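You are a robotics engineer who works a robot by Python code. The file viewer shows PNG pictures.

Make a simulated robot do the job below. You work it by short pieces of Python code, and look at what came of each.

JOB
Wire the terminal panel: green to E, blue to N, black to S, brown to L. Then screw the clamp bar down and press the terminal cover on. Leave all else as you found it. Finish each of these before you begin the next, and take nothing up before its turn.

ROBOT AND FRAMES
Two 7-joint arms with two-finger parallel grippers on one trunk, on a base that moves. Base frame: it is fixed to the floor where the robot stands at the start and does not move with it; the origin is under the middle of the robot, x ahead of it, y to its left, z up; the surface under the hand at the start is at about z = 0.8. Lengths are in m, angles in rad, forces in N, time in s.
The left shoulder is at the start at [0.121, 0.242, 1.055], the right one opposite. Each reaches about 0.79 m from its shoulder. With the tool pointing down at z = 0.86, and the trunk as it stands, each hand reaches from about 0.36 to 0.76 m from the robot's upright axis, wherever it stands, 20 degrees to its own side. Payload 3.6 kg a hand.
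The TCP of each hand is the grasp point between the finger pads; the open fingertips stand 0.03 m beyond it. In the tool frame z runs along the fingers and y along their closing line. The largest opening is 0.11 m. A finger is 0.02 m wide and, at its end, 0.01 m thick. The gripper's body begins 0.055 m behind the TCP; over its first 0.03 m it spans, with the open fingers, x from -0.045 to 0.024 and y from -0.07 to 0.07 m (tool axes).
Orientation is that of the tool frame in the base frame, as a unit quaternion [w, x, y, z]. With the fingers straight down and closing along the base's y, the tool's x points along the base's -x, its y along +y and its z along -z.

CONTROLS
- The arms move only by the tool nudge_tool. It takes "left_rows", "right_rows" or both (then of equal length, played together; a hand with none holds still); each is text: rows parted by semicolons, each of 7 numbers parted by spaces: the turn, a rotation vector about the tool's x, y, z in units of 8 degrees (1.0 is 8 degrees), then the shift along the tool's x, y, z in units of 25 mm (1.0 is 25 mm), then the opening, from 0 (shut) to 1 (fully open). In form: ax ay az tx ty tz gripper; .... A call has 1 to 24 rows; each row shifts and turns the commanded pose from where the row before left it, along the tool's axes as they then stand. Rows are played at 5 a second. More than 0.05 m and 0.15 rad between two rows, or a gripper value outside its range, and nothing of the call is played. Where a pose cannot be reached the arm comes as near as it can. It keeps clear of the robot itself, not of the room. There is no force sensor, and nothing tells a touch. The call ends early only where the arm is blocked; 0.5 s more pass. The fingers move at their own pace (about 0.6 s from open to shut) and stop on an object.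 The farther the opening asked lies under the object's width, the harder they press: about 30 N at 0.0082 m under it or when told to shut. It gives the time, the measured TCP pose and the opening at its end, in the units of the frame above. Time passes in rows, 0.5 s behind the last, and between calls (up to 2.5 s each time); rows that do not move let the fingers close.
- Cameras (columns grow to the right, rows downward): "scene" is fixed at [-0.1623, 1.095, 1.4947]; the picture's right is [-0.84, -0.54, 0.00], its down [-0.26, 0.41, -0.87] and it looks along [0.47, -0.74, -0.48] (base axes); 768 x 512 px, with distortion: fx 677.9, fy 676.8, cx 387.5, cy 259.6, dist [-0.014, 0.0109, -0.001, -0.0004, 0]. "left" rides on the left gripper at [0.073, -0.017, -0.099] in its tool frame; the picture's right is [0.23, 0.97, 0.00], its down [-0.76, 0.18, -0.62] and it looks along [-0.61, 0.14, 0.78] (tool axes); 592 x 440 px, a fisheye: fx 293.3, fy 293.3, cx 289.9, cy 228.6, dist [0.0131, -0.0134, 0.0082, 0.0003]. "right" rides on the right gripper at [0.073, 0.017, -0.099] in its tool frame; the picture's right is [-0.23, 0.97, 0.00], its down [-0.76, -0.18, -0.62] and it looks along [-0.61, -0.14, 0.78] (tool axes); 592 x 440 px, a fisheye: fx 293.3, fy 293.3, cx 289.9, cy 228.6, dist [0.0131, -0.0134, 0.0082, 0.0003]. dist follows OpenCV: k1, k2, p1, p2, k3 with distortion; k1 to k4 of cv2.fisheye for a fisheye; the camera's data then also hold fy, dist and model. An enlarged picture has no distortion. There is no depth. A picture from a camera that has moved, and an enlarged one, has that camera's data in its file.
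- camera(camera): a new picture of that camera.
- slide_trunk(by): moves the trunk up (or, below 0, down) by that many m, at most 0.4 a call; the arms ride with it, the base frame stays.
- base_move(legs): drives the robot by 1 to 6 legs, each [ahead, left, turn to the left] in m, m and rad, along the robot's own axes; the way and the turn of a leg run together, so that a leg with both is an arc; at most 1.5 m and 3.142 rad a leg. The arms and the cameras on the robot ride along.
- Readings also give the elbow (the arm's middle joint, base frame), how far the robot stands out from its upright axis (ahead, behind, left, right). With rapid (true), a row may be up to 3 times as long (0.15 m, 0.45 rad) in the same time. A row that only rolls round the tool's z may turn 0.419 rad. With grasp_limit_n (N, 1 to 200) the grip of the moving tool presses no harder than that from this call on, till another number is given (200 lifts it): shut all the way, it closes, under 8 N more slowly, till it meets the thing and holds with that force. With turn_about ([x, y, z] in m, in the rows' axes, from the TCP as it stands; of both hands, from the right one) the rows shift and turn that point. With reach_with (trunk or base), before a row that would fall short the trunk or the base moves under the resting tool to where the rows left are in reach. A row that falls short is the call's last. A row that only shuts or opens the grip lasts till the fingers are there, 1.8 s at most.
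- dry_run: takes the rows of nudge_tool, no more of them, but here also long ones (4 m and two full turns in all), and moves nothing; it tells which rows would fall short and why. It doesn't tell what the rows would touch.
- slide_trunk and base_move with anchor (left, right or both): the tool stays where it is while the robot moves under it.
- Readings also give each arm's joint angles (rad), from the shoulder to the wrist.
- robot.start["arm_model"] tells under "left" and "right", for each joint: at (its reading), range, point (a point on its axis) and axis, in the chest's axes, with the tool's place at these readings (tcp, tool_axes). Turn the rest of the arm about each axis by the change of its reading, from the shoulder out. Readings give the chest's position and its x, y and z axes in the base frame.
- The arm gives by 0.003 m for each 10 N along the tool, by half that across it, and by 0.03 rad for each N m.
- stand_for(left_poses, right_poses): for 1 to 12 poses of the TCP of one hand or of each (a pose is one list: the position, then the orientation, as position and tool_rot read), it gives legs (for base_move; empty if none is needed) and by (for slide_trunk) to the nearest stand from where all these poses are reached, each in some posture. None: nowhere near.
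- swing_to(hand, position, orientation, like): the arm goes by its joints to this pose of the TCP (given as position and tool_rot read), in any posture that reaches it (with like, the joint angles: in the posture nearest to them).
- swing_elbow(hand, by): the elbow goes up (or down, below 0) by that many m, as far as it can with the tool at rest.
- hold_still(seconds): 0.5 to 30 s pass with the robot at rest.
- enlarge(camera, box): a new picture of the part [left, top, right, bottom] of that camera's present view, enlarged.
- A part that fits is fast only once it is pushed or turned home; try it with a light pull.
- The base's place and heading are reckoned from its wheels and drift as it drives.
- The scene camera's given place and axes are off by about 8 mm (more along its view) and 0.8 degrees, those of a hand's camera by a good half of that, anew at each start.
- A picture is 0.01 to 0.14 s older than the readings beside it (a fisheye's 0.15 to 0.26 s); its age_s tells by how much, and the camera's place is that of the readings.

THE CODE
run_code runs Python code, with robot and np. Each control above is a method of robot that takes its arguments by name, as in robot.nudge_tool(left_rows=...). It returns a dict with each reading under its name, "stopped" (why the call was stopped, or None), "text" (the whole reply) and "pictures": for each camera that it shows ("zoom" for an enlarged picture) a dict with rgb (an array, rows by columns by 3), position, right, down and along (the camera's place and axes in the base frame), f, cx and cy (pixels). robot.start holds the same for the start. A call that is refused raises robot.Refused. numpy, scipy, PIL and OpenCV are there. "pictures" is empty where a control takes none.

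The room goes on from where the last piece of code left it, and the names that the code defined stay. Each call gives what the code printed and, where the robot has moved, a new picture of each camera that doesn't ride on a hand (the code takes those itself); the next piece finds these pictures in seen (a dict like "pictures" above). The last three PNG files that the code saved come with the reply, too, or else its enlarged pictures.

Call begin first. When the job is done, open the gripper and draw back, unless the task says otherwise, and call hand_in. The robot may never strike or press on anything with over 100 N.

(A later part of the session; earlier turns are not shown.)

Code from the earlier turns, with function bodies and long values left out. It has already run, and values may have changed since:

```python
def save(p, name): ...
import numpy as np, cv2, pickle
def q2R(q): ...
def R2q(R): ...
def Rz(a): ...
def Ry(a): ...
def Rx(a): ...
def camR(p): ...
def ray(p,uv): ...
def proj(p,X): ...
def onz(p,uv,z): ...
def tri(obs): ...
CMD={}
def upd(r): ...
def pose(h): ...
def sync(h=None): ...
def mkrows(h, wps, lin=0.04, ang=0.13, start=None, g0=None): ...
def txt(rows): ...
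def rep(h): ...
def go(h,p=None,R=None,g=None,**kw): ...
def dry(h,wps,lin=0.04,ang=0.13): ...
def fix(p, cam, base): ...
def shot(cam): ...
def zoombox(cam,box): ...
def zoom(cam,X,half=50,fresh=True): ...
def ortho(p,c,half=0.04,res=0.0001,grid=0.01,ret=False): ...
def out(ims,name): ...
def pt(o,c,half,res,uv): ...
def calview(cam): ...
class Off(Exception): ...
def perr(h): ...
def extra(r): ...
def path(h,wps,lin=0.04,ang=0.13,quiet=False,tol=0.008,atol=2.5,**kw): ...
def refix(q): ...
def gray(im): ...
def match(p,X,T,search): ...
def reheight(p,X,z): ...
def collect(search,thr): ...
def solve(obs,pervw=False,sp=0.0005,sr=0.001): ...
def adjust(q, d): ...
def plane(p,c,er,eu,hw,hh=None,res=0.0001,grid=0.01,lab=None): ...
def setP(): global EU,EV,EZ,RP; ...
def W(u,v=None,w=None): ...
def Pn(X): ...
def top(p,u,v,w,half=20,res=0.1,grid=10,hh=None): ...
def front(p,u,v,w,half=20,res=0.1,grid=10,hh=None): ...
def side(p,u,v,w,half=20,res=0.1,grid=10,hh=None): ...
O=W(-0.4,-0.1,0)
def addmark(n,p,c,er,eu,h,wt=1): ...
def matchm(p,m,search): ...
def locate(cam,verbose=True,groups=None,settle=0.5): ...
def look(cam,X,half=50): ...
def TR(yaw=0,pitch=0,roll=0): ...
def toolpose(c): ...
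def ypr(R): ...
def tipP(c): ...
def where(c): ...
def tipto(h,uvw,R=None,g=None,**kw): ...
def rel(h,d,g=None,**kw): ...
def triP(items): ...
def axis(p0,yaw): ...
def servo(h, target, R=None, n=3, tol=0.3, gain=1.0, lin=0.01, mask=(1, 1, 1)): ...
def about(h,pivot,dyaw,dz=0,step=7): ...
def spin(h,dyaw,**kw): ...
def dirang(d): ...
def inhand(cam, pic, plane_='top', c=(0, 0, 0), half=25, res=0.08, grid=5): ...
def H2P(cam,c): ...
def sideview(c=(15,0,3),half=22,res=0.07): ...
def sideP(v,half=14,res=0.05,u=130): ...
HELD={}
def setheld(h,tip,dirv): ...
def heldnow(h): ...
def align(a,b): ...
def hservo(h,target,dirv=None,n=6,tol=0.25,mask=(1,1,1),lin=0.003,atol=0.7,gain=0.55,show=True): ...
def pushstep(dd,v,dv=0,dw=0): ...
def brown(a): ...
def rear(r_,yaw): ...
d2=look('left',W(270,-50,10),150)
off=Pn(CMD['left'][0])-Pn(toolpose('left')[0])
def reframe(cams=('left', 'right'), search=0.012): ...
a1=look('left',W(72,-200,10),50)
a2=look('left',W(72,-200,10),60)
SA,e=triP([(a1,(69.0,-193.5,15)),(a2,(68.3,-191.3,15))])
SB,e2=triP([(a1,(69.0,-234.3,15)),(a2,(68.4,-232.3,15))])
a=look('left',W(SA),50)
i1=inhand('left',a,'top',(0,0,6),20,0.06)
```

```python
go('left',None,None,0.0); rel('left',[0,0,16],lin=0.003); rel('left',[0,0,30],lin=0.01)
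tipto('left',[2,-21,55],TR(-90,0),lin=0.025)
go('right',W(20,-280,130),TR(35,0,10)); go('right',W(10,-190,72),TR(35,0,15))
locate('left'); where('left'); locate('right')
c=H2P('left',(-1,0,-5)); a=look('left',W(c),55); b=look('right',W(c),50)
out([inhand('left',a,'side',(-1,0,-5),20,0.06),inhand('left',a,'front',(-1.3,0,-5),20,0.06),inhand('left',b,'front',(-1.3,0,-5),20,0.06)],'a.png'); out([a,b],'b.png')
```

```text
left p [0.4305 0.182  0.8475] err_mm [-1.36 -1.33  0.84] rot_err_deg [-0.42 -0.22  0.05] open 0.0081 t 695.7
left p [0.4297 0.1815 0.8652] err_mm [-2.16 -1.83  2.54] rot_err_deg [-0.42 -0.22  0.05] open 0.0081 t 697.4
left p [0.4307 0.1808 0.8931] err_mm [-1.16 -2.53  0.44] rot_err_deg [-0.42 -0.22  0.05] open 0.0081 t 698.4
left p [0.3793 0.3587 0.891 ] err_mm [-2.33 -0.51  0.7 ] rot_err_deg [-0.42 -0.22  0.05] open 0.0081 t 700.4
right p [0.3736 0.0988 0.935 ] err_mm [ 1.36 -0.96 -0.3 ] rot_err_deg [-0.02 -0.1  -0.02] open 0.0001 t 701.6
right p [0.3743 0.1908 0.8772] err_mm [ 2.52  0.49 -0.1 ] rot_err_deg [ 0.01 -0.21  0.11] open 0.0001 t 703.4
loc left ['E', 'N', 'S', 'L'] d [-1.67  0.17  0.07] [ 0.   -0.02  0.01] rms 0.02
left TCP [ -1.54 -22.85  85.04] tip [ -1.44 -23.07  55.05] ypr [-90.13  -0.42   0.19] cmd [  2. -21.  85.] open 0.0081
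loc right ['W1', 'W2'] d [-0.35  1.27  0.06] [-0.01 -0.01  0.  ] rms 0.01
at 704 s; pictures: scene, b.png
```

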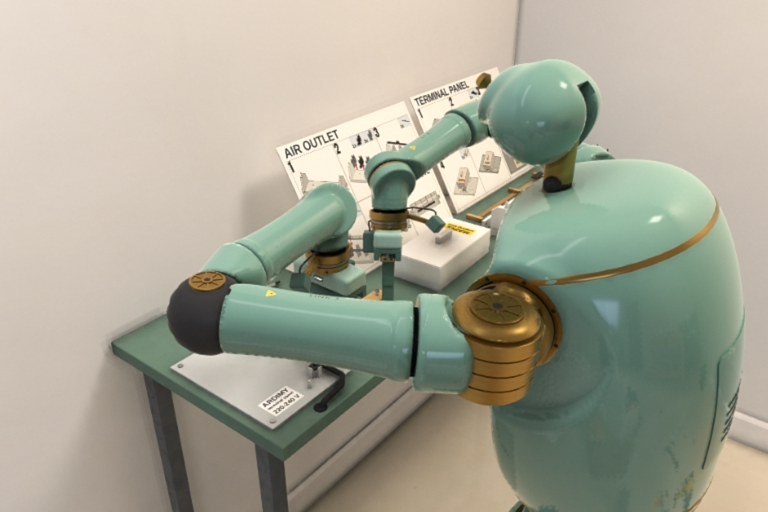

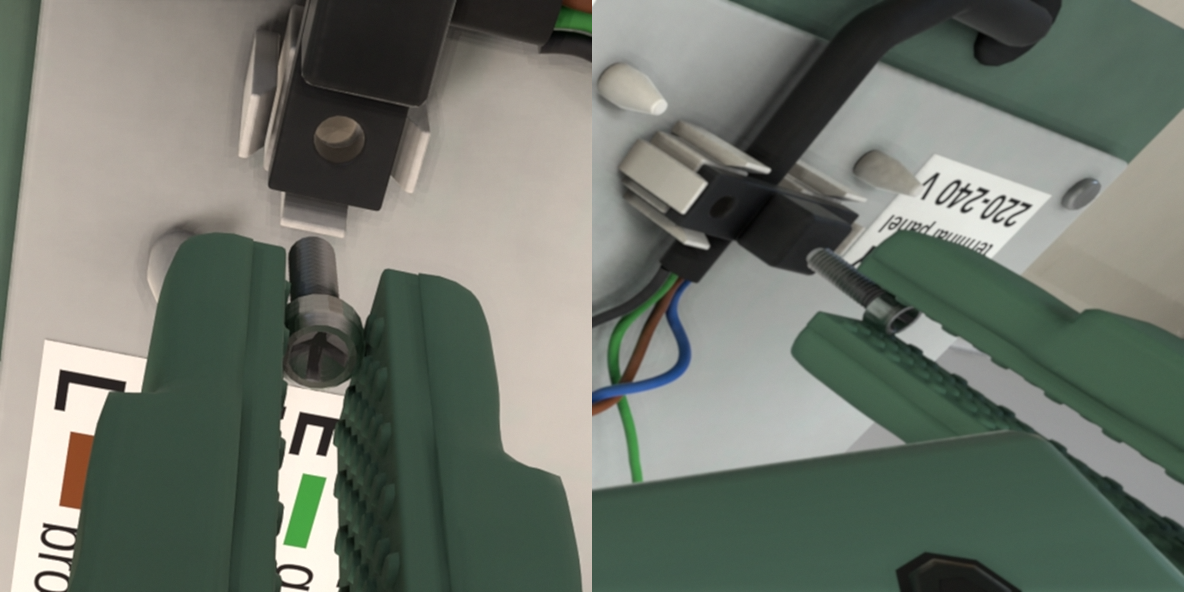

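```python
T1,e1=tri([(a,(317,358)),(b,(310,321))]); T0,e0=tri([(a,(311,256)),(b,(227,261))])
print(Pn(T1),e1*1e3,Pn(T0),e0*1e3,Pn(T0)-Pn(T1))
p_,R_=toolpose('left'); print((R_.T@(T1-p_))*1e3,(R_.T@(T0-p_))*1e3)
```

```text
[ -1.1818 -20.6909  61.7742] [0.283 0.283] [ -1.8759 -20.2246  43.169 ] [0.3274 0.3274] [ -0.6941   0.4663 -18.6052]
[ 2.3296  0.2761 23.2551] [ 2.9296 -0.4811 41.854 ]
at 704 s; pictures: none, as the robot has not moved
```

```python
HELD['left']=(np.array([2.8,-0.2,41.9])*1e-3,np.array([0,0,1.]))
HR=np.array([0.4,-17.95,18.5]); HL=np.array([0.4,18.25,18.5])
hservo('left',HR+[0,0,14],None,tol=0.8,n=4); hservo('left',HR+[0,0,2.0],None,tol=0.35,n=7)
def vert(p,c,half=10,res=0.04):
    # vertical plane through c facing the camera
    X=W(c); d=X-p['position']; d[2]=0; d/=np.linalg.norm(d); r_=np.cross(d,[0,0,1.])
    return plane(p,X,r_,EZ,half*1e-3,None,res*1e-3,0.005,(0,c[2]*1e-3,1,1))
locate('right'); a=look('left',W(HR+[0,0,5]),50); b=look('right',W(HR+[0,0,5]),50)
out([top(a,*HR,10,0.035,5),vert(b,HR+[0,0,5],10,0.035)],'a.png')
```

```text
[[2.0, 2.4, -10.61], [0.09, -0.52, -2.04], [-0.05, -0.1, -0.35]]
held [  0.45 -17.85  32.85] dir [ 0.002 -0.007 -1.   ] cmd-act [3.25 1.25 0.39]
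[[-0.09, -0.11, -12.35], [-1.03, 0.37, -3.59], [-0.3, 0.99, -0.42], [-0.28, -0.18, 0.14]]
held [  0.68 -17.77  20.36] dir [ 0.003 -0.006 -1.   ] cmd-act [2.32 1.96 1.42]
loc right ['W1', 'W2'] d [-0.36  1.28  0.06] [-0.01 -0.01  0.  ] rms 0.01
at 712 s; pictures: scene, a.png
```

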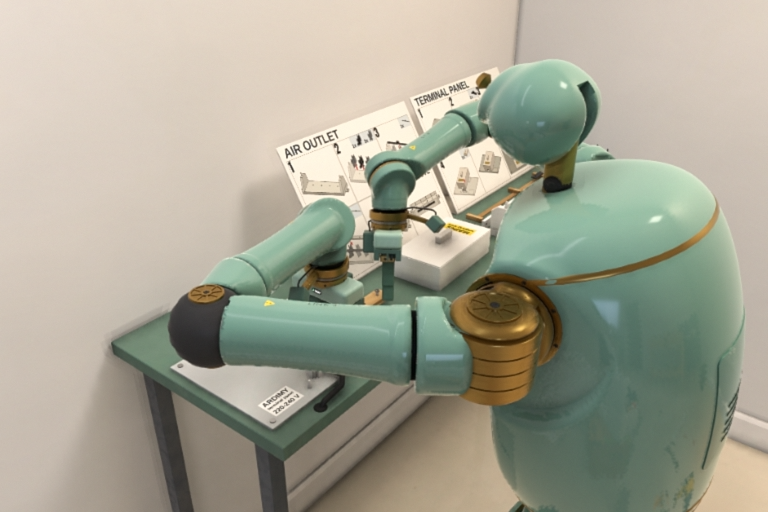

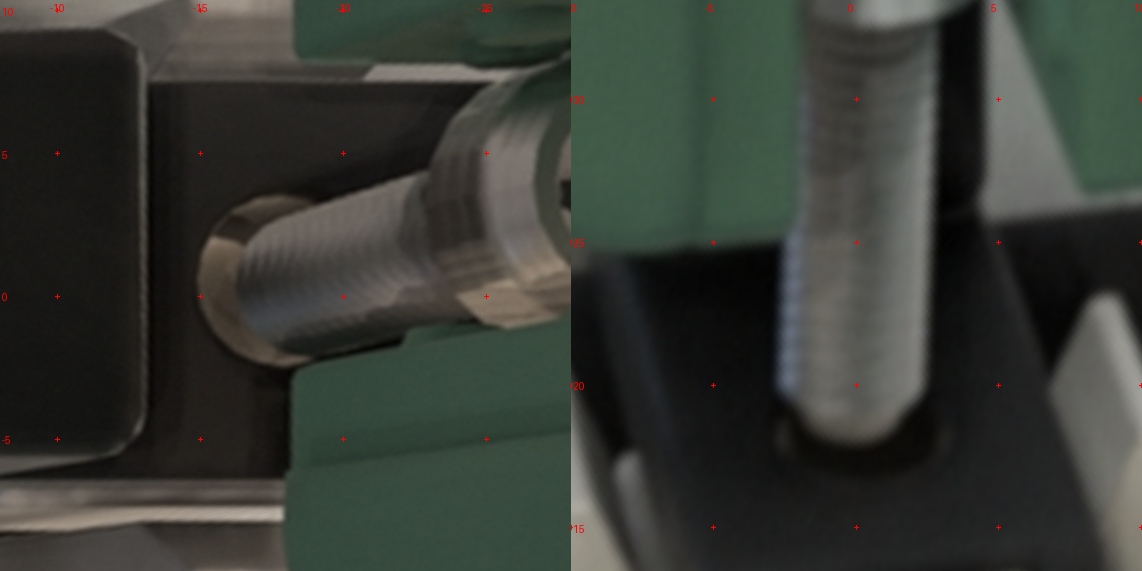

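```python
def downstep(dz,H,du=0,dv=0):
    rel('left',[du,dv,-dz],lin=0.001,quiet=True); locate('left',verbose=False); t,d=heldnow('left')
    print('tip',t.round(2),'cmd-act',(Pn(CMD['left'][0])-Pn(toolpose('left')[0])).round(2))
    locate('right',verbose=False,settle=0); b=look('right',W(H+[0,0,8]),50); return vert(b,H+[0,0,8],12,0.06)
ims=[downstep(3,HR),downstep(2.5,HR),downstep(2,HR)]
out(ims,'a.png')
```

```text
tip [  0.49 -17.37  18.29] cmd-act [2.49 1.51 0.49]
tip [ -0.52 -17.33  15.03] cmd-act [3.56 1.48 1.25]
tip [  0.35 -17.34  13.16] cmd-act [2.66 1.48 1.12]
at 717 s; pictures: scene, a.png
```

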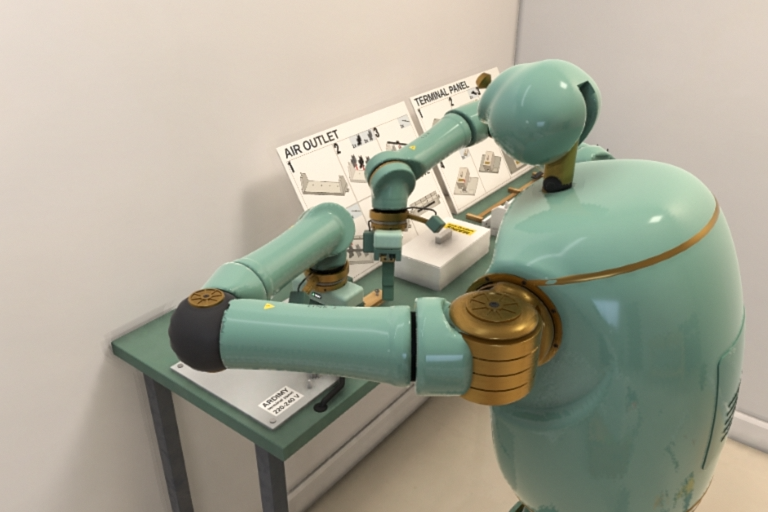

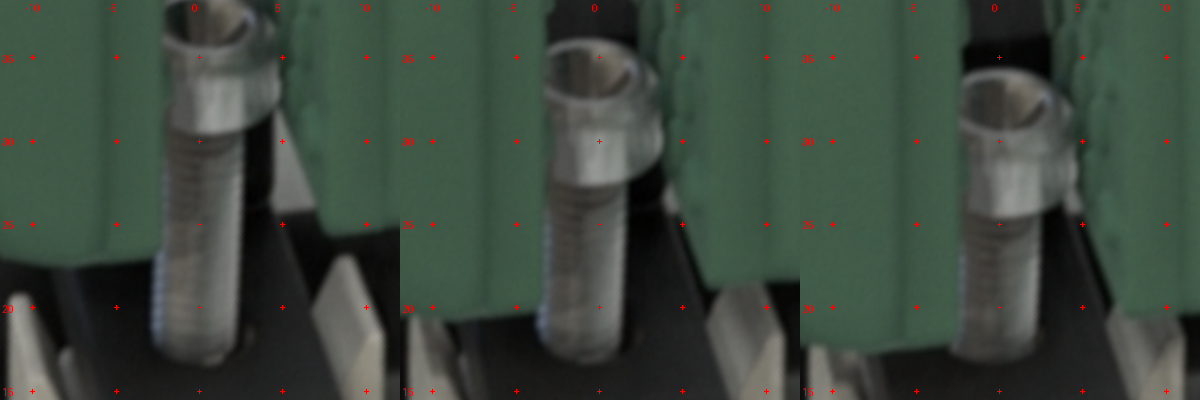

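```python
ims=[downstep(1.3,HR),downstep(1.3,HR)]
out(ims,'a.png')
```

```text
tip [  0.13 -17.72  11.4 ] cmd-act [2.91 1.9  1.58]
tip [  0.41 -17.38   9.72] cmd-act [2.61 1.46 1.96]
at 719 s; pictures: scene, a.png
```

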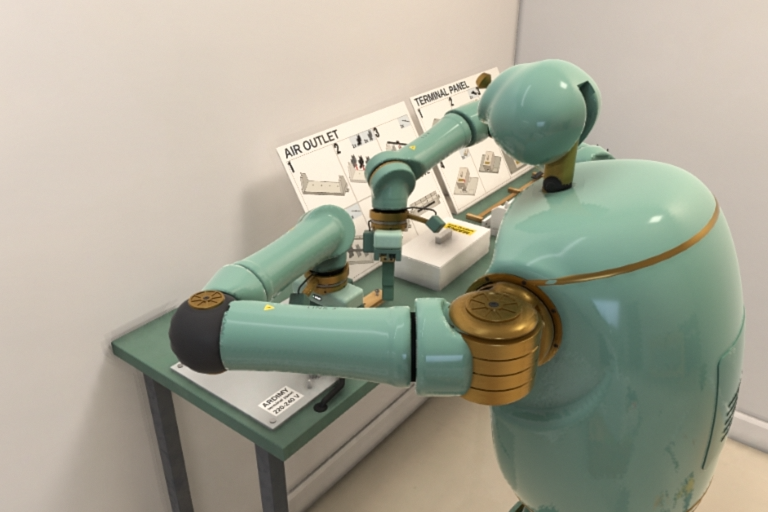

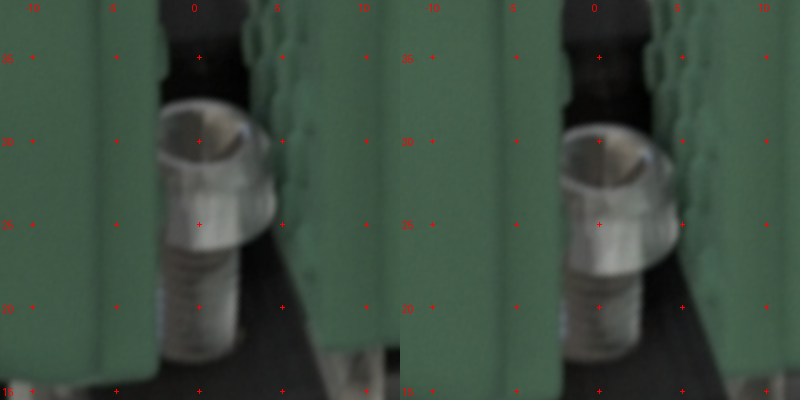

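```python
go('left',None,None,0.17); rel('left',[0,0,22],lin=0.004)
locate('left'); locate('right'); a=look('left',W(HR+[0,0,5]),50); b=look('right',W(HR+[0,0,8]),50)
out([top(a,HR[0],HR[1],28,12,0.04,5),vert(b,HR+[0,0,6],12,0.04)],'a.png')
```

```text
left p [0.3807 0.3606 0.8588] err_mm [-2.27 -1.12 -0.1 ] rot_err_deg [-0.33 -0.14 -0.11] open 0.0188 t 719.4
left p [0.3798 0.3598 0.8805] err_mm [-3.17 -1.92 -0.4 ] rot_err_deg [-0.33 -0.14 -0.11] open 0.0188 t 721.1
loc left ['E', 'N', 'S', 'L'] d [1.45 1.29 0.3 ] [-0.    0.01  0.01] rms 0.02
loc right ['W1', 'W2'] d [-0.36  1.27  0.06] [-0.01 -0.01  0.  ] rms 0.01
at 722 s; pictures: scene, a.png
```

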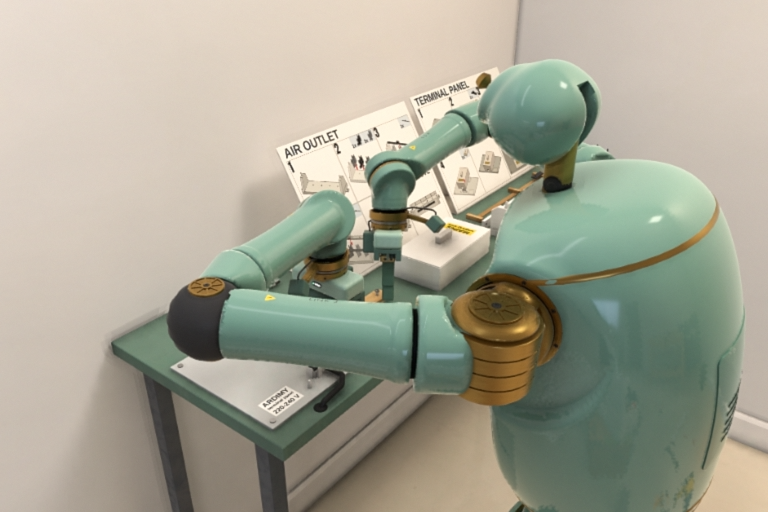

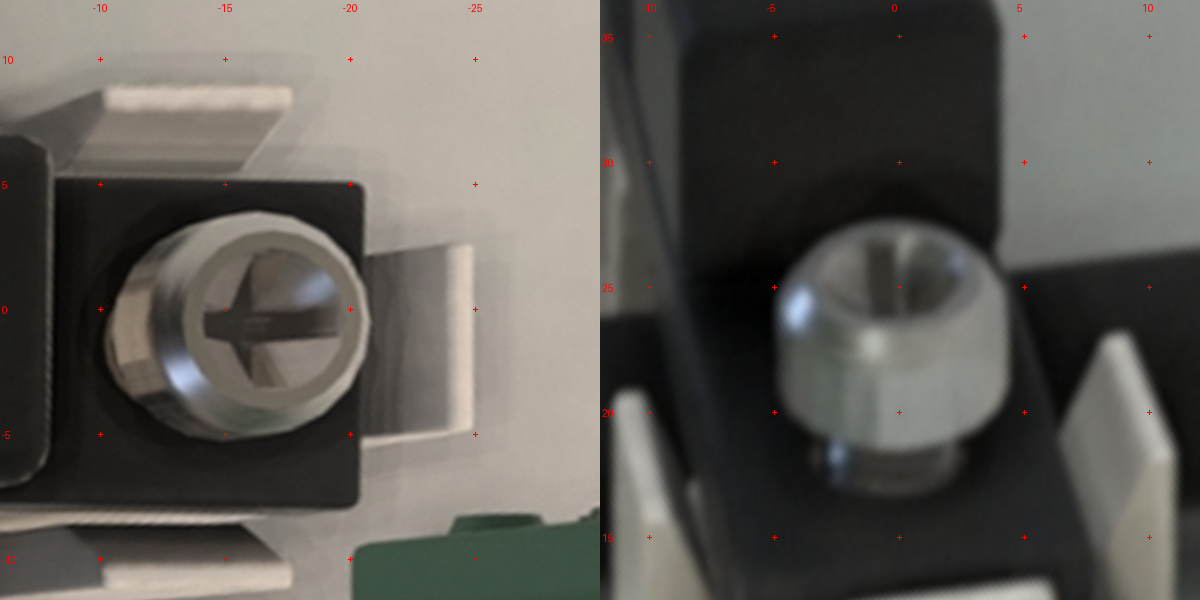

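```python
rel('left',[0,0,15])
go('right',W(10,-260,150),TR(30,0,5)); go('right',W(-10,-430,180),TR(20,0,0))
locate('left',verbose=False); off=Pn(CMD['left'][0])-Pn(toolpose('left')[0]); print(off)
tipto('left',np.array([SB[0],SB[1]+3,50])+off,TR(-90,0),0.2,lin=0.03)
tipto('left',np.array([SB[0],SB[1]+3,SB[2]+8])+off,lin=0.008)
locate('left'); where('left'); a=look('left',W(SB),50)
out([top(a,SB[0],SB[1],SB[2],20,0.06,5),inhand('left',a,'top',(0,0,SB[2]-tipP('left')[2]),20,0.06)],'a.png')
```

```text
left p [0.381  0.361  0.8962] err_mm [-1.97 -0.72  0.3 ] rot_err_deg [-0.33 -0.14 -0.11] open 0.0188 t 722.7
right p [0.3641 0.121  0.9541] err_mm [-0.3  0.3 -1.2] rot_err_deg [ 0.31 -0.17 -0.04] open 0.0001 t 723.7
NOTE ['right hand out of reach, approached as far as the arm can: row 5 (row 5: joint 1, 7 at its end (1 is at the shoulder); short by 0.027 m and 0.017 rad)']
STOPPED None
right p [ 0.3328 -0.0229  0.98  ] err_mm [ 6.21 23.34 -5.3 ] rot_err_deg [0.67 0.2  1.11] open 0.0001 t 725.2
Traceback (most recent call last):
  File "code103", line 3, in <module>
    go('right',W(10,-260,150),TR(30,0,5)); go('right',W(-10,-430,180),TR(20,0,0))
                                           ~~^^^^^^^^^^^^^^^^^^^^^^^^^^^^^^^^^^^^
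  File "code8", line 42, in go
    def go(h,p=None,R=None,g=None,**kw): return path(h,[(p,R,g)],**kw)
                                                ~~~~^^^^^^^^^^^^^^^^^^
  File "code13", line 19, in path
    print('STOPPED',r['stopped']); rep(h); sync(h); raise Off(h)
                                                    ^^^^^^^^^^^^
Off: right
at 725 s; pictures: scene
```

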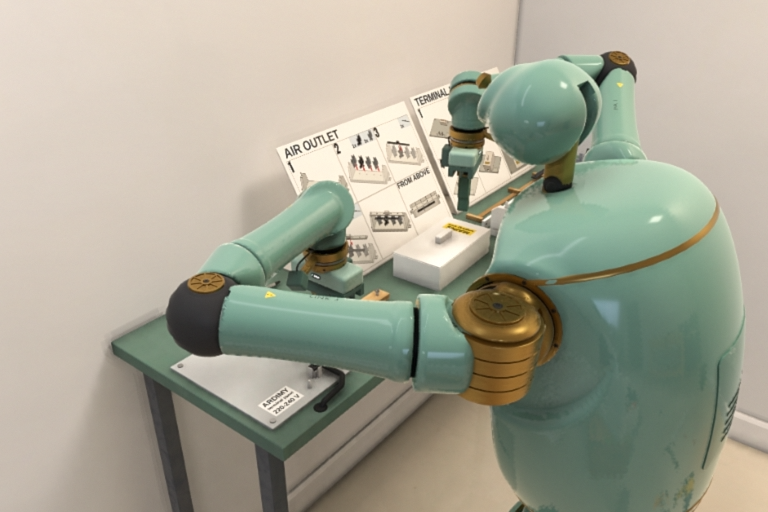

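```python
go('right',W(-5,-440,180),TR(-10,0,0))
locate('left',verbose=False); off=Pn(CMD['left'][0])-Pn(toolpose('left')[0]); print(off)
tipto('left',np.array([SB[0],SB[1]+3,50])+off,TR(-90,0),0.2,lin=0.03)
tipto('left',np.array([SB[0],SB[1]+3,SB[2]+8])+off,lin=0.008)
locate('left'); where('left'); a=look('left',W(SB),50)
out([top(a,SB[0],SB[1],SB[2],20,0.06,5),inhand('left',a,'top',(0,0,SB[2]-tipP('left')[2]),20,0.06)],'a.png')
```

```text
right p [ 0.3299 -0.0531  0.9853] err_mm [-0.61  3.61 -0.  ] rot_err_deg [0.24 0.08 0.07] open 0.0001 t 726.6
[3.2051 0.9322 0.8336]
left p [0.4273 0.1474 0.8891] err_mm [-1.8   0.74  2.97] rot_err_deg [-0.16  0.01 -0.11] open 0.022 t 729.1
left p [0.4267 0.1475 0.8639] err_mm [-2.4   0.84  2.29] rot_err_deg [-0.32  0.02 -0.11] open 0.022 t 730.3
loc left [] d [0. 0. 0.] [0. 0. 0.] rms -1.00
left TCP [  69.9  -227.37   57.77] tip [  69.95 -227.59   27.77] ypr [-90.12  -0.42   0.1 ] cmd [  71.61 -227.37   56.31] open 0.022
at 731 s; pictures: scene, a.png
```

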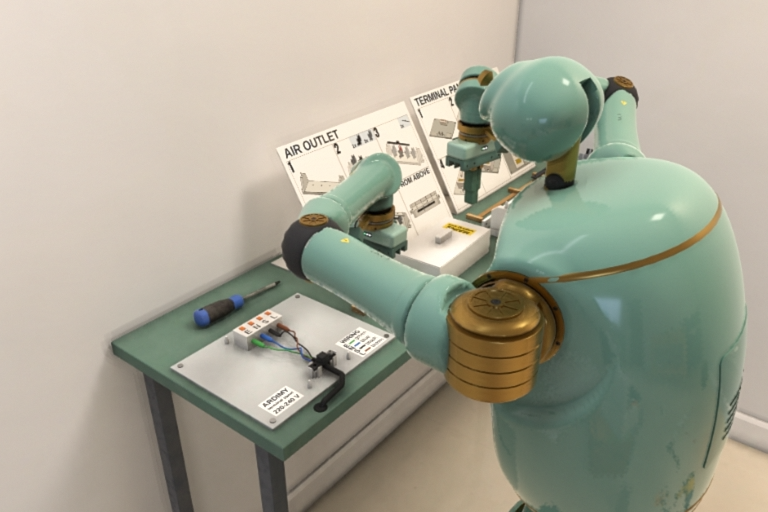

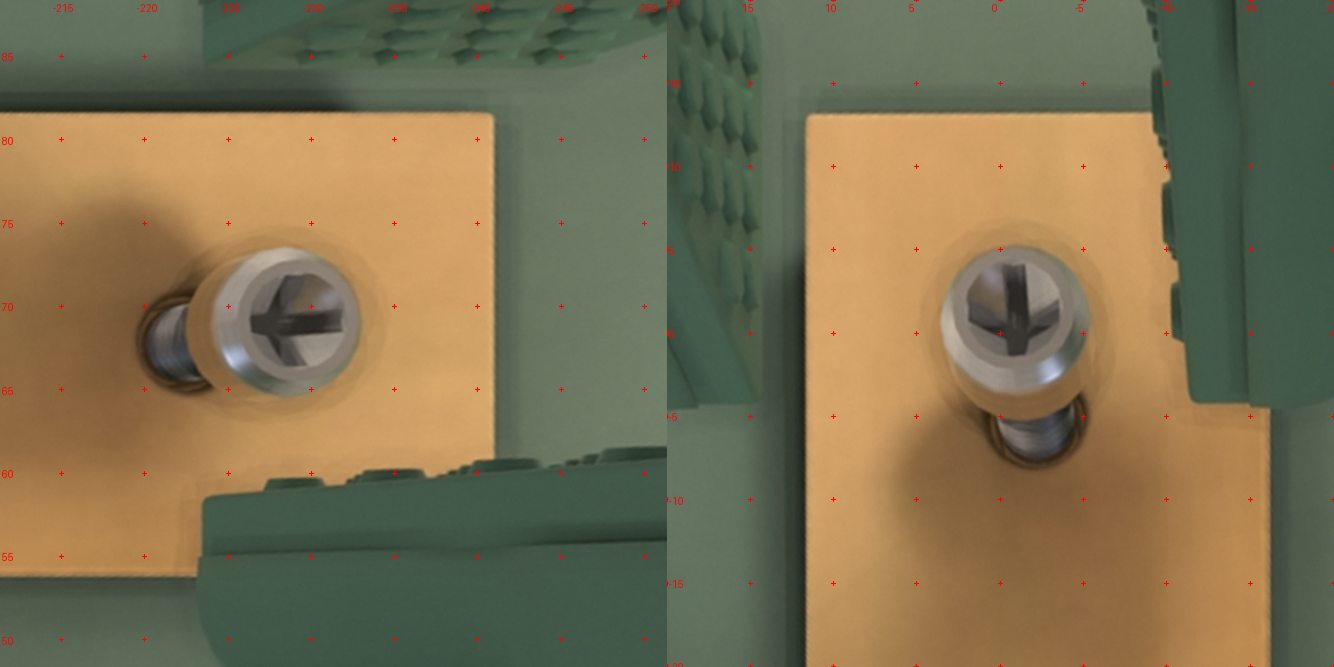

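```python
rel('left',[-0.6,1.0,-16],lin=0.003); locate('left'); where('left')
a=look('left',W(SB),50); i1=inhand('left',a,'top',(0,0,6),20,0.07)
go('left',None,None,0.0); rel('left',[0,0,16],lin=0.003); rel('left',[0,0,30],lin=0.01)
tipto('left',[3,22,56],TR(-90,0),lin=0.025)
go('right',W(20,-280,140),TR(30,0,10)); go('right',W(10,-160,75),TR(35,0,15))
locate('left'); where('left'); locate('right')
c=H2P('left',(2,0,-5)); a=look('left',W(c),55); b=look('right',W(c),50)
out(i1,'a.png'); out([a,b],'b.png')
```

```text
left p [0.4256 0.1479 0.8487] err_mm [-3.01  0.18  3.09] rot_err_deg [-0.41 -0.06 -0.11] open 0.022 t 732.4
loc left [] d [0. 0. 0.] [0. 0. 0.] rms -1.00
left TCP [  69.44 -227.6    41.45] tip [  69.47 -227.81   11.45] ypr [-90.13  -0.41   0.06] cmd [  71.01 -226.37   40.31] open 0.022
left p [0.4253 0.1477 0.8487] err_mm [-3.31 -0.02  3.09] rot_err_deg [-0.41 -0.06 -0.03] open 0.0081 t 733.5
left p [0.4263 0.148  0.864 ] err_mm [-2.31  0.28  2.39] rot_err_deg [-0.41 -0.06 -0.03] open 0.0081 t 734.9
left p [0.4256 0.1479 0.8941] err_mm [-3.01  0.18  2.49] rot_err_deg [-0.4   0.1  -0.03] open 0.0081 t 736.0
left p [0.3852 0.4014 0.8912] err_mm [-1.96 -0.47 -0.1 ] rot_err_deg [-0.49  0.03 -0.11] open 0.0081 t 738.7
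right p [0.371  0.1049 0.9448] err_mm [-1.24  5.14 -0.5 ] rot_err_deg [-0.02 -0.03  0.16] open 0.0001 t 740.4
right p [0.3746 0.2243 0.8792] err_mm [-0.34  4.15 -1.1 ] rot_err_deg [-0.02 -0.08  0.01] open 0.0001 t 741.6
loc left ['A1', 'A2', 'E', 'N', 'S', 'L'] d [-0.67 -0.12 -0.51] [ 0.    0.02 -0.05] rms 0.01
left TCP [ 1.2  20.99 84.79] tip [ 1.25 20.77 54.79] ypr [-90.19  -0.42   0.08] cmd [ 3. 22. 86.] open 0.0081
loc right ['W1', 'W2'] d [-1.98  0.34  0.11] [-0.01 -0.01 -0.  ] rms 0.01
at 743 s; pictures: scene, a.png, b.png
```

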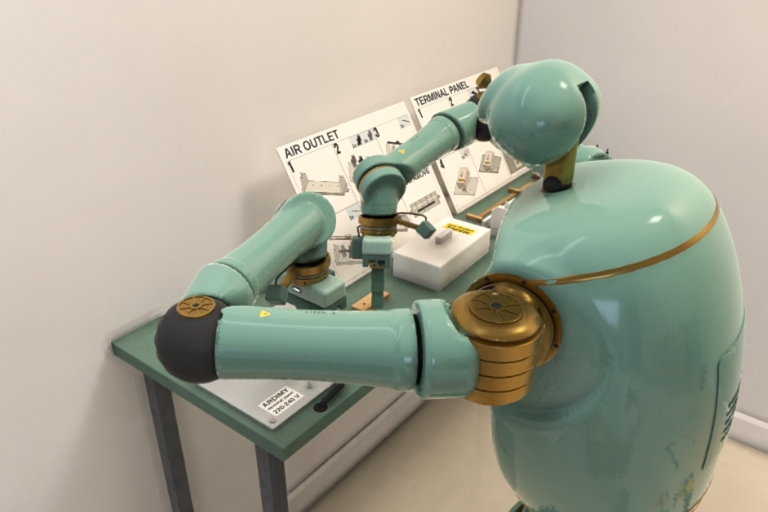

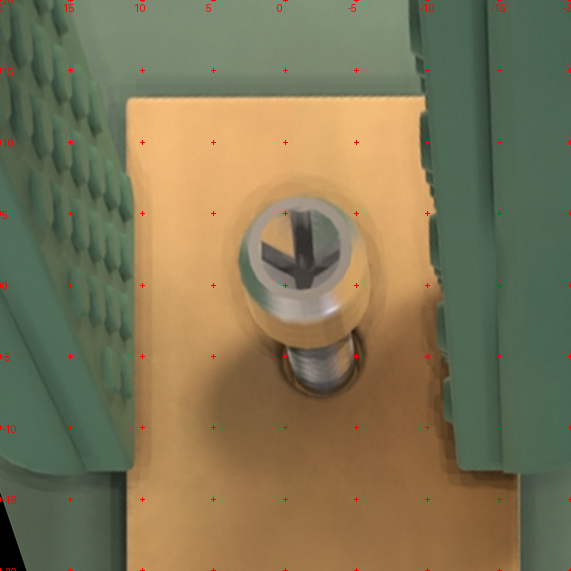

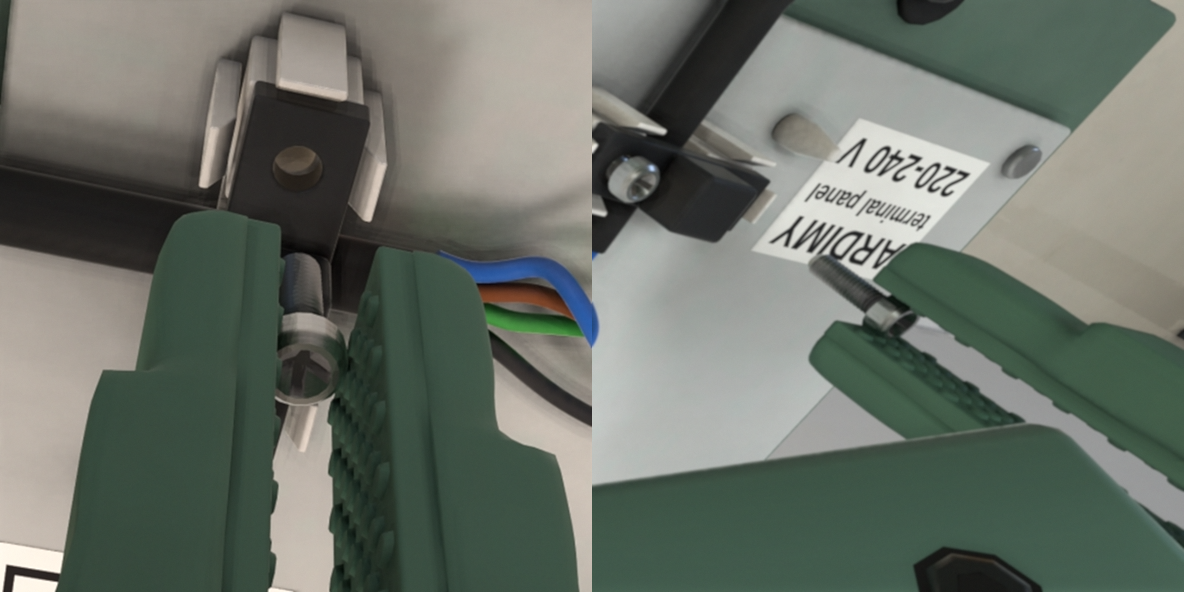

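```python
T1,e1=tri([(a,(305,375)),(b,(309,324))]); T0,e0=tri([(a,(301,271)),(b,(229,267))])
p_,R_=toolpose('left'); print((R_.T@(T1-p_))*1e3,(R_.T@(T0-p_))*1e3,e0*1e3,e1*1e3)
print(Pn(onz(a,(297,168),O[2]+0.0185)))
t0=R_.T@(T0-p_); t1=R_.T@(T1-p_); HELD['left']=(np.array([(2*t0[0]+t1[0])/3,(t0[1]+t1[1])/2,t0[2]]),np.array([0,0,1.]))
HL=Pn(onz(a,(297,168),O[2]+0.0185))*0.5+np.array([0.1,18.25,18.5])*0.5
hservo('left',HL+[0,0,14],None,tol=0.8,n=4); hservo('left',HL+[0,0,2.2],None,tol=0.35,n=7)
locate('right'); a=look('left',W(HL+[0,0,5]),50); b=look('right',W(HL+[0,0,5]),50)
out([top(a,*HL,10,0.035,5),vert(b,HL+[0,0,8],12,0.04)],'a.png')
```

```text
[-1.9718  0.403  23.2612] [-1.28   -0.0677 41.6998] [0.1543 0.1543] [0.0609 0.0609]
[ 0.5056 18.8972 18.5   ]
[[-1.09, -0.54, -10.69], [0.11, -0.7, -2.73], [-0.0, -1.09, -0.51], [0.1, -0.59, -0.28]]
held [ 0.2  19.17 32.78] dir [-0.    -0.008 -1.   ] cmd-act [ 2.36 -0.29  0.8 ]
[[0.09, -0.61, -12.08], [0.61, 0.78, -4.49], [0.05, -0.24, -0.71], [-0.61, -0.41, -0.13], [-0.41, 0.15, -0.6], [0.3, 0.69, 0.46], [0.31, 0.28, 0.15]]
held [-0.01 18.29 20.55] dir [ 0.    -0.009 -1.   ] cmd-act [2.52 0.64 0.51]
loc right ['W1', 'W2'] d [-1.99  0.35  0.14] [-0.01 -0.01 -0.  ] rms 0.01
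at 754 s; pictures: scene, a.png
```

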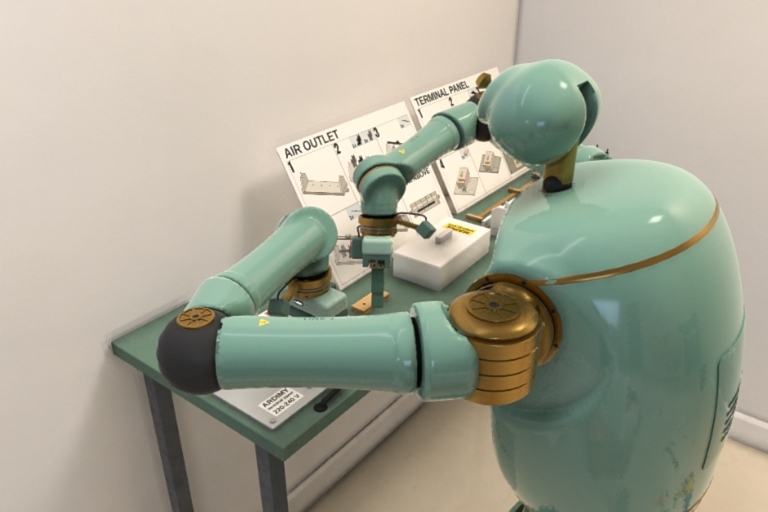

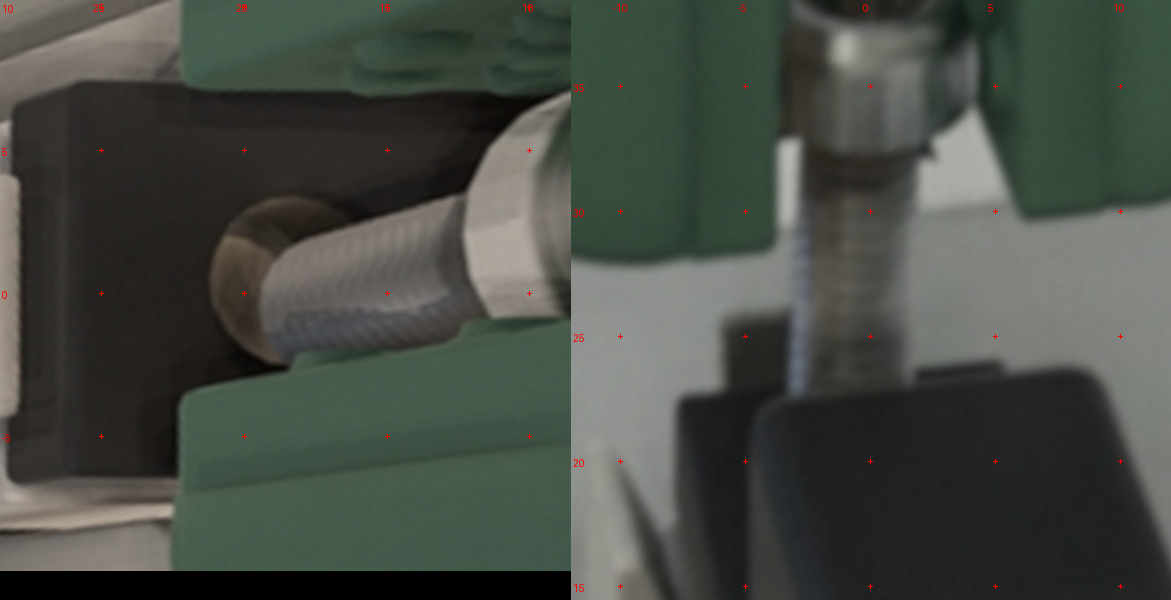

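```python
ims=[downstep(2.5,HL,0.7,0.1),downstep(2.5,HL),downstep(2.2,HL)]
a=look('left',W(HL+[0,0,5]),50)
out(ims+[top(a,*HL,12,0.06,5)],'a.png')
```

```text
tip [ 0.96 18.4  18.14] cmd-act [2.34 0.72 0.42]
tip [ 0.72 18.37 15.52] cmd-act [2.56 0.74 0.54]
tip [ 1.18 18.03 13.49] cmd-act [2.07 1.1  0.37]
at 758 s; pictures: scene, a.png
```

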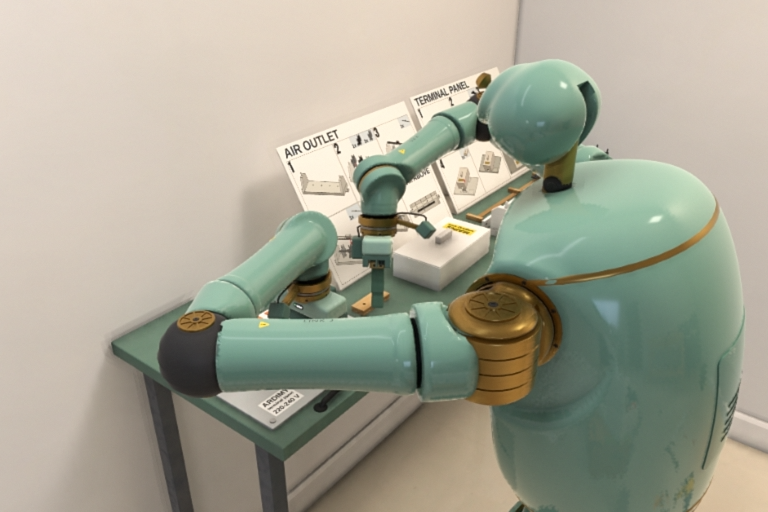

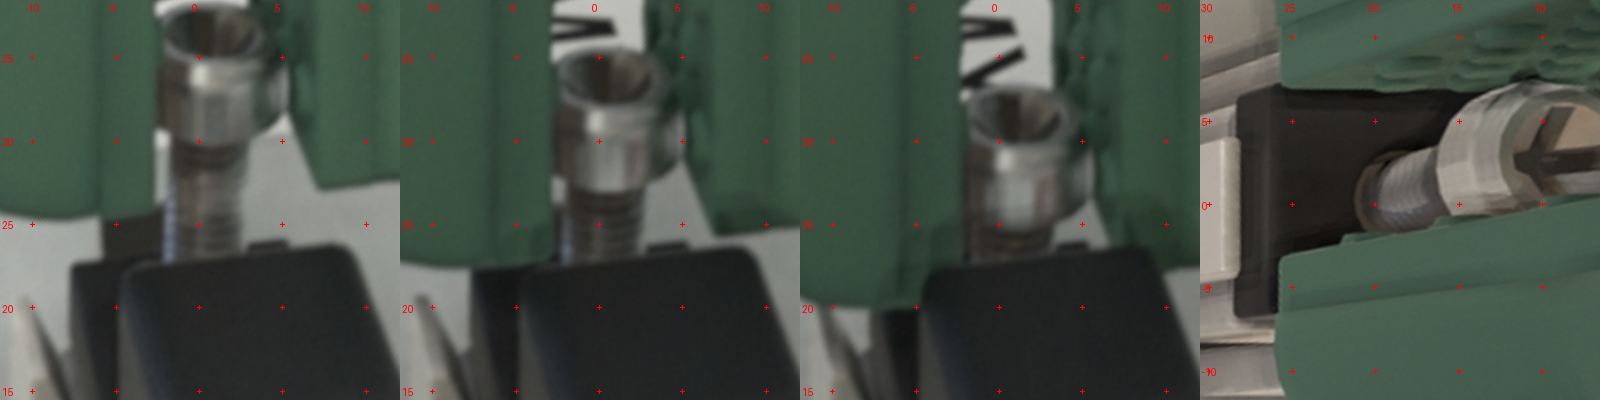

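```python
downstep(1.5,HL,-0.5,0); downstep(1.5,HL)
go('left',None,None,0.17); rel('left',[0,0,28],lin=0.004)
go('right',W(10,-215,90),TR(35,0,15))
tipto('left',[20,10,62],TR(-40,0),0.6); tipto('left',[10,18,55],TR(0,28),0.7)
locate('left'); where('left'); a=look('left',W(0,0,22),55); print(Pn(a['position']))
tipto('left',[-10,18,50],TR(0,-15),0.7)
locate('left'); a2=look('left',W(0,0,22),55); print(Pn(a2['position']))
out([top(a,0,0,25.8,32,0.07,5,14)],'a.png'); out([front(a2,0,0,20,32,0.07,5,14)],'b.png')
```

```text
tip [ 0.3  18.21 11.73] cmd-act [2.48 0.92 0.63]
tip [-0.2  18.26 10.05] cmd-act [3.   0.78 0.81]
left p [0.3845 0.4012 0.8574] err_mm [-2.09  0.35 -0.44] rot_err_deg [-0.33 -0.14 -0.03] open 0.0191 t 761.4
left p [0.383  0.3998 0.8853] err_mm [-3.59 -1.05 -0.54] rot_err_deg [-0.33 -0.14 -0.03] open 0.0191 t 763.1
right p [0.3653 0.1676 0.8948] err_mm [-3.84  2.15 -0.5 ] rot_err_deg [ 0.15 -0.29  0.09] open 0.0001 t 764.0
left p [0.4002 0.3883 0.8977] err_mm [-2.6   0.16  0.4 ] rot_err_deg [-0.35 -0.23 -0.21] open 0.0664 t 765.9
left p [0.4064 0.3958 0.8881] err_mm [-1.3   0.13  1.31] rot_err_deg [-0.36 -0.05 -0.12] open 0.0774 t 767.7
loc left ['W1', 'W2'] d [-0.34 -1.26 -0.41] [ 0.01 -0.01  0.  ] rms 0.00
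left TCP [21.07 17.23 81.53] tip [ 7.13 17.1  54.97] ypr [-0.5  27.7  -0.49] cmd [24.08 18.   81.49] open 0.0774
[ -2.4972   0.8153 205.663 ]
left p [0.3618 0.4009 0.8849] err_mm [-4.29  0.82  0.62] rot_err_deg [-0.58 -0.16 -0.15] open 0.0774 t 769.8
loc left ['W1', 'W2', 'A1', 'A2', 'E', 'N', 'S', 'L'] d [-0.12  0.03 -0.43] [ 0.02 -0.01 -0.07] rms 0.02
[-123.3629    1.9197  153.349 ]
at 770 s; pictures: scene, a.png, b.png
```

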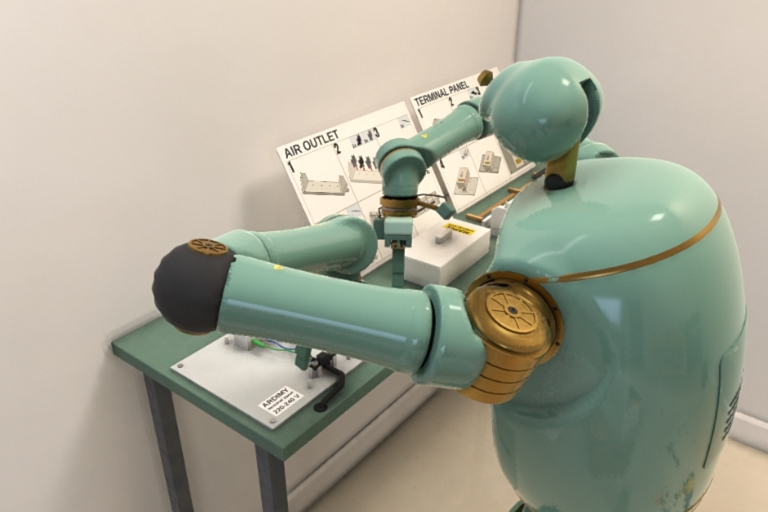

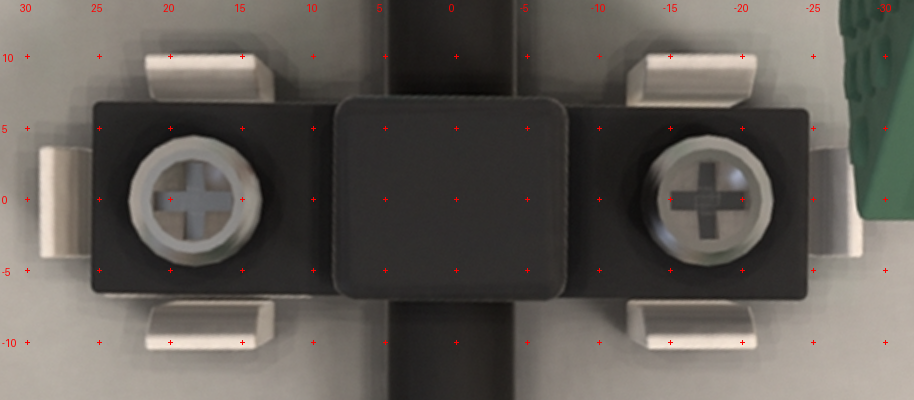

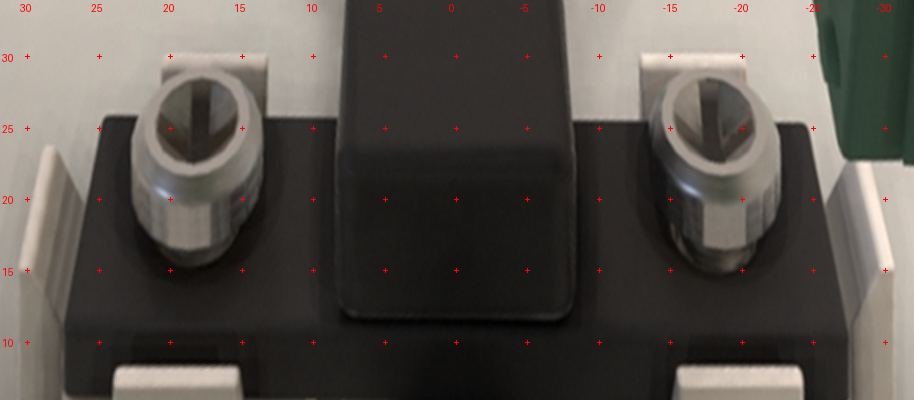

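```python
go('right',W(20,-300,160),TR(0,0,0))
tipto('left',[60,0,85],TR(0,0),1.0)
tipto('left',[200,-40,85],TR(0,0),1.0)
locate('left'); where('left'); d1=look('left',W(262,-55,10),170); t1=look('left',W(258,-150,0),50); h1=look('left',W(262,-5,10),95)
tipto('left',[235,-40,95],TR(0,22),0.0)
locate('left'); where('left'); d2=look('left',W(262,-55,10),170); t2=look('left',W(258,-150,0),50); h2=look('left',W(262,-5,10),95)
print(Pn(d1['position']),Pn(d2['position']))
out([top(d1,262,-55,10,120,0.2,10,35)],'a.png'); out([top(d2,262,-55,10,120,0.2,10,35)],'b.png'); out([t1,t2],'c.png')
```

```text
right p [0.3694 0.0839 0.9648] err_mm [-0.73  4.03 -0.5 ] rot_err_deg [ 0.11 -0.12 -0.02] open 0.0001 t 771.9
left p [0.4379 0.3715 0.9231] err_mm [-3.62 -2.48  2.8 ] rot_err_deg [-0.47 -0.2  -0.02] open 0.1101 t 773.0
left p [0.5738 0.3201 0.9225] err_mm [-2.73  0.65  2.2 ] rot_err_deg [-0.34  0.02 -0.25] open 0.1101 t 774.3
loc left ['E', 'N', 'S', 'L'] d [-0.62  0.03 -0.49] [ 0. -0. -0.] rms 0.02
left TCP [198.34 -40.83 116.68] tip [198.53 -41.01  86.68] ypr [-0.19 -0.36 -0.35] cmd [200. -40. 115.] open 0.1101
NOTE ['left hand out of reach, approached as far as the arm can: row 2 (row 2: the arm is stretched; short by 0.015 m and 0.105 rad)']
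STOPPED None
left p [0.5895 0.3175 0.9259] err_mm [-33.01   2.92  -2.22] rot_err_deg [ -2.   -13.74   0.06] open 0.0001 t 775.8
Traceback (most recent call last):
  File "code109", line 6, in <module>
    tipto('left',[235,-40,95],TR(0,22),0.0)
    ~~~~~^^^^^^^^^^^^^^^^^^^^^^^^^^^^^^^^^^
  File "code21", line 20, in tipto
    return go(h,W(uvw)-R[:,2]*0.03,R,g,**kw)
  File "code8", line 42, in go
    def go(h,p=None,R=None,g=None,**kw): return path(h,[(p,R,g)],**kw)
                                                ~~~~^^^^^^^^^^^^^^^^^^
  File "code13", line 19, in path
    print('STOPPED',r['stopped']); rep(h); sync(h); raise Off(h)
                                                    ^^^^^^^^^^^^
Off: left
at 776 s; pictures: scene, 2742_zoom.png, 2743_zoom.png, 2744_zoom.png
```

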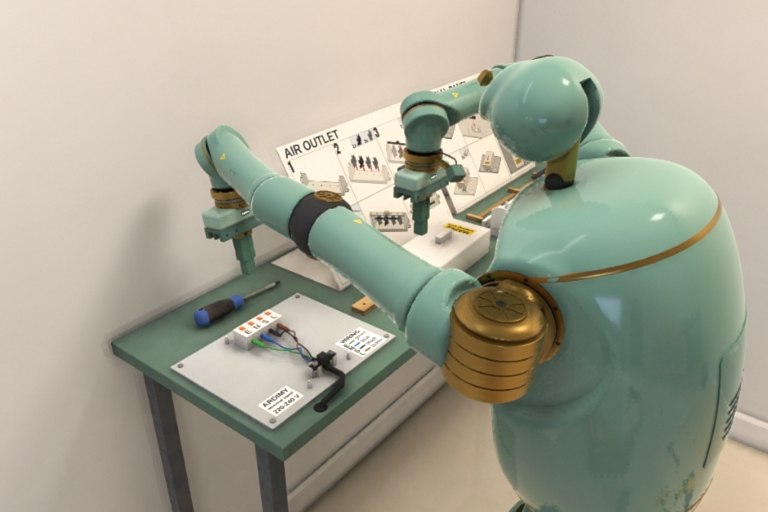

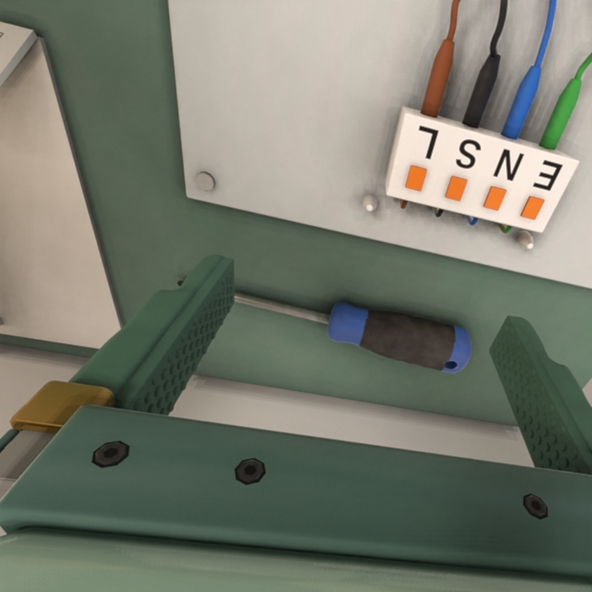

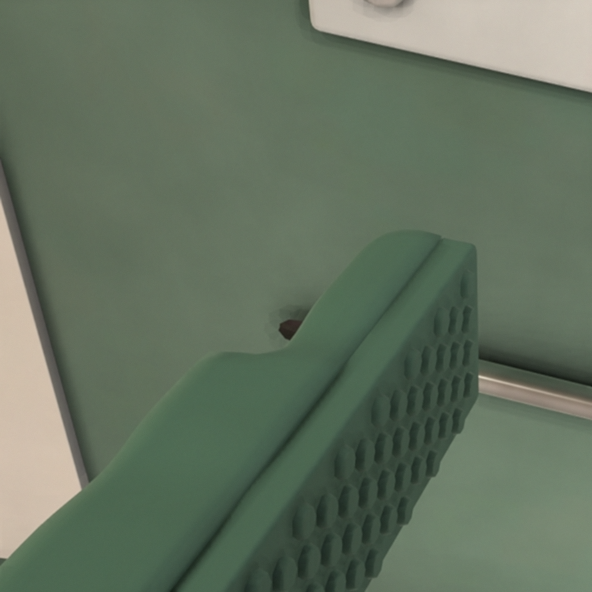

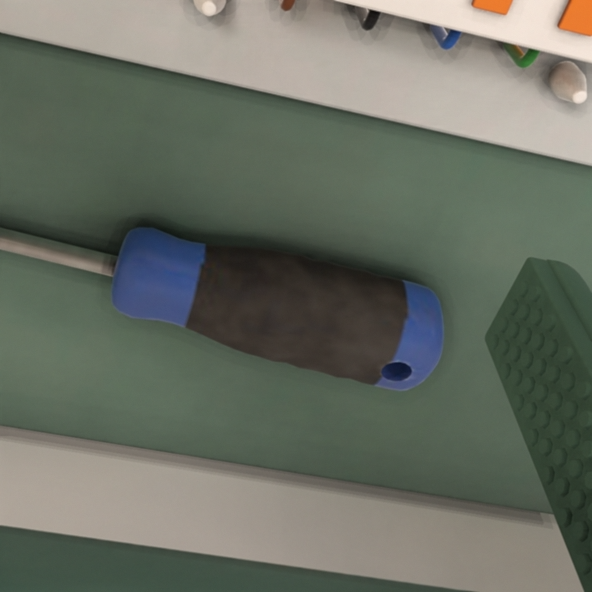

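```python
tipto('left',[195,-100,80],TR(0,5),0.0)
locate('left'); where('left'); d2=look('left',W(262,-55,10),170); t2=look('left',W(258,-150,0),50); h2=look('left',W(262,-5,10),95)
print(Pn(d1['position']),Pn(d2['position']))
out([top(d1,262,-55,10,120,0.2,10,35)],'a.png'); out([top(d2,262,-55,10,120,0.2,10,35)],'b.png'); out([t2,h2],'c.png')
for yw in (-92,):
    dry('right',[(W(100,-200,150),TR(-45),0.5),(W(258,-45,100),TR(yw),0.5),(W(258,-45,30),TR(yw),0.5)])
```

```text
left p [0.5675 0.2606 0.9151] err_mm [-0.33  0.56 -0.09] rot_err_deg [ 0.07 -0.18 -0.03] open 0.0001 t 776.8
loc left ['E', 'N', 'S', 'L'] d [0.23 1.27 0.86] [-0.01 -0.    0.  ] rms 0.01
left TCP [ 198.18 -100.4   108.06] tip [ 195.62 -100.47   78.17] ypr [-0.16  4.88 -0.14] cmd [ 197.61 -100.    109.89] open 0.0001
[119.2121 -57.4271 215.1496] [ 128.3906 -117.4353  213.2944]
right hand would fall short: row 2, 3 (row 2: the arm would meet the other arm; short by 0.16 m and 0.576 rad; no clear posture reaches the last pose from here; it does with the base 0.071 m ahead and 0.071 to the left and the trunk moved by -0.15; with reach_with the robot looks for a place from which the rows are in reach)
at 777 s; pictures: scene, a.png, b.png, c.png
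```

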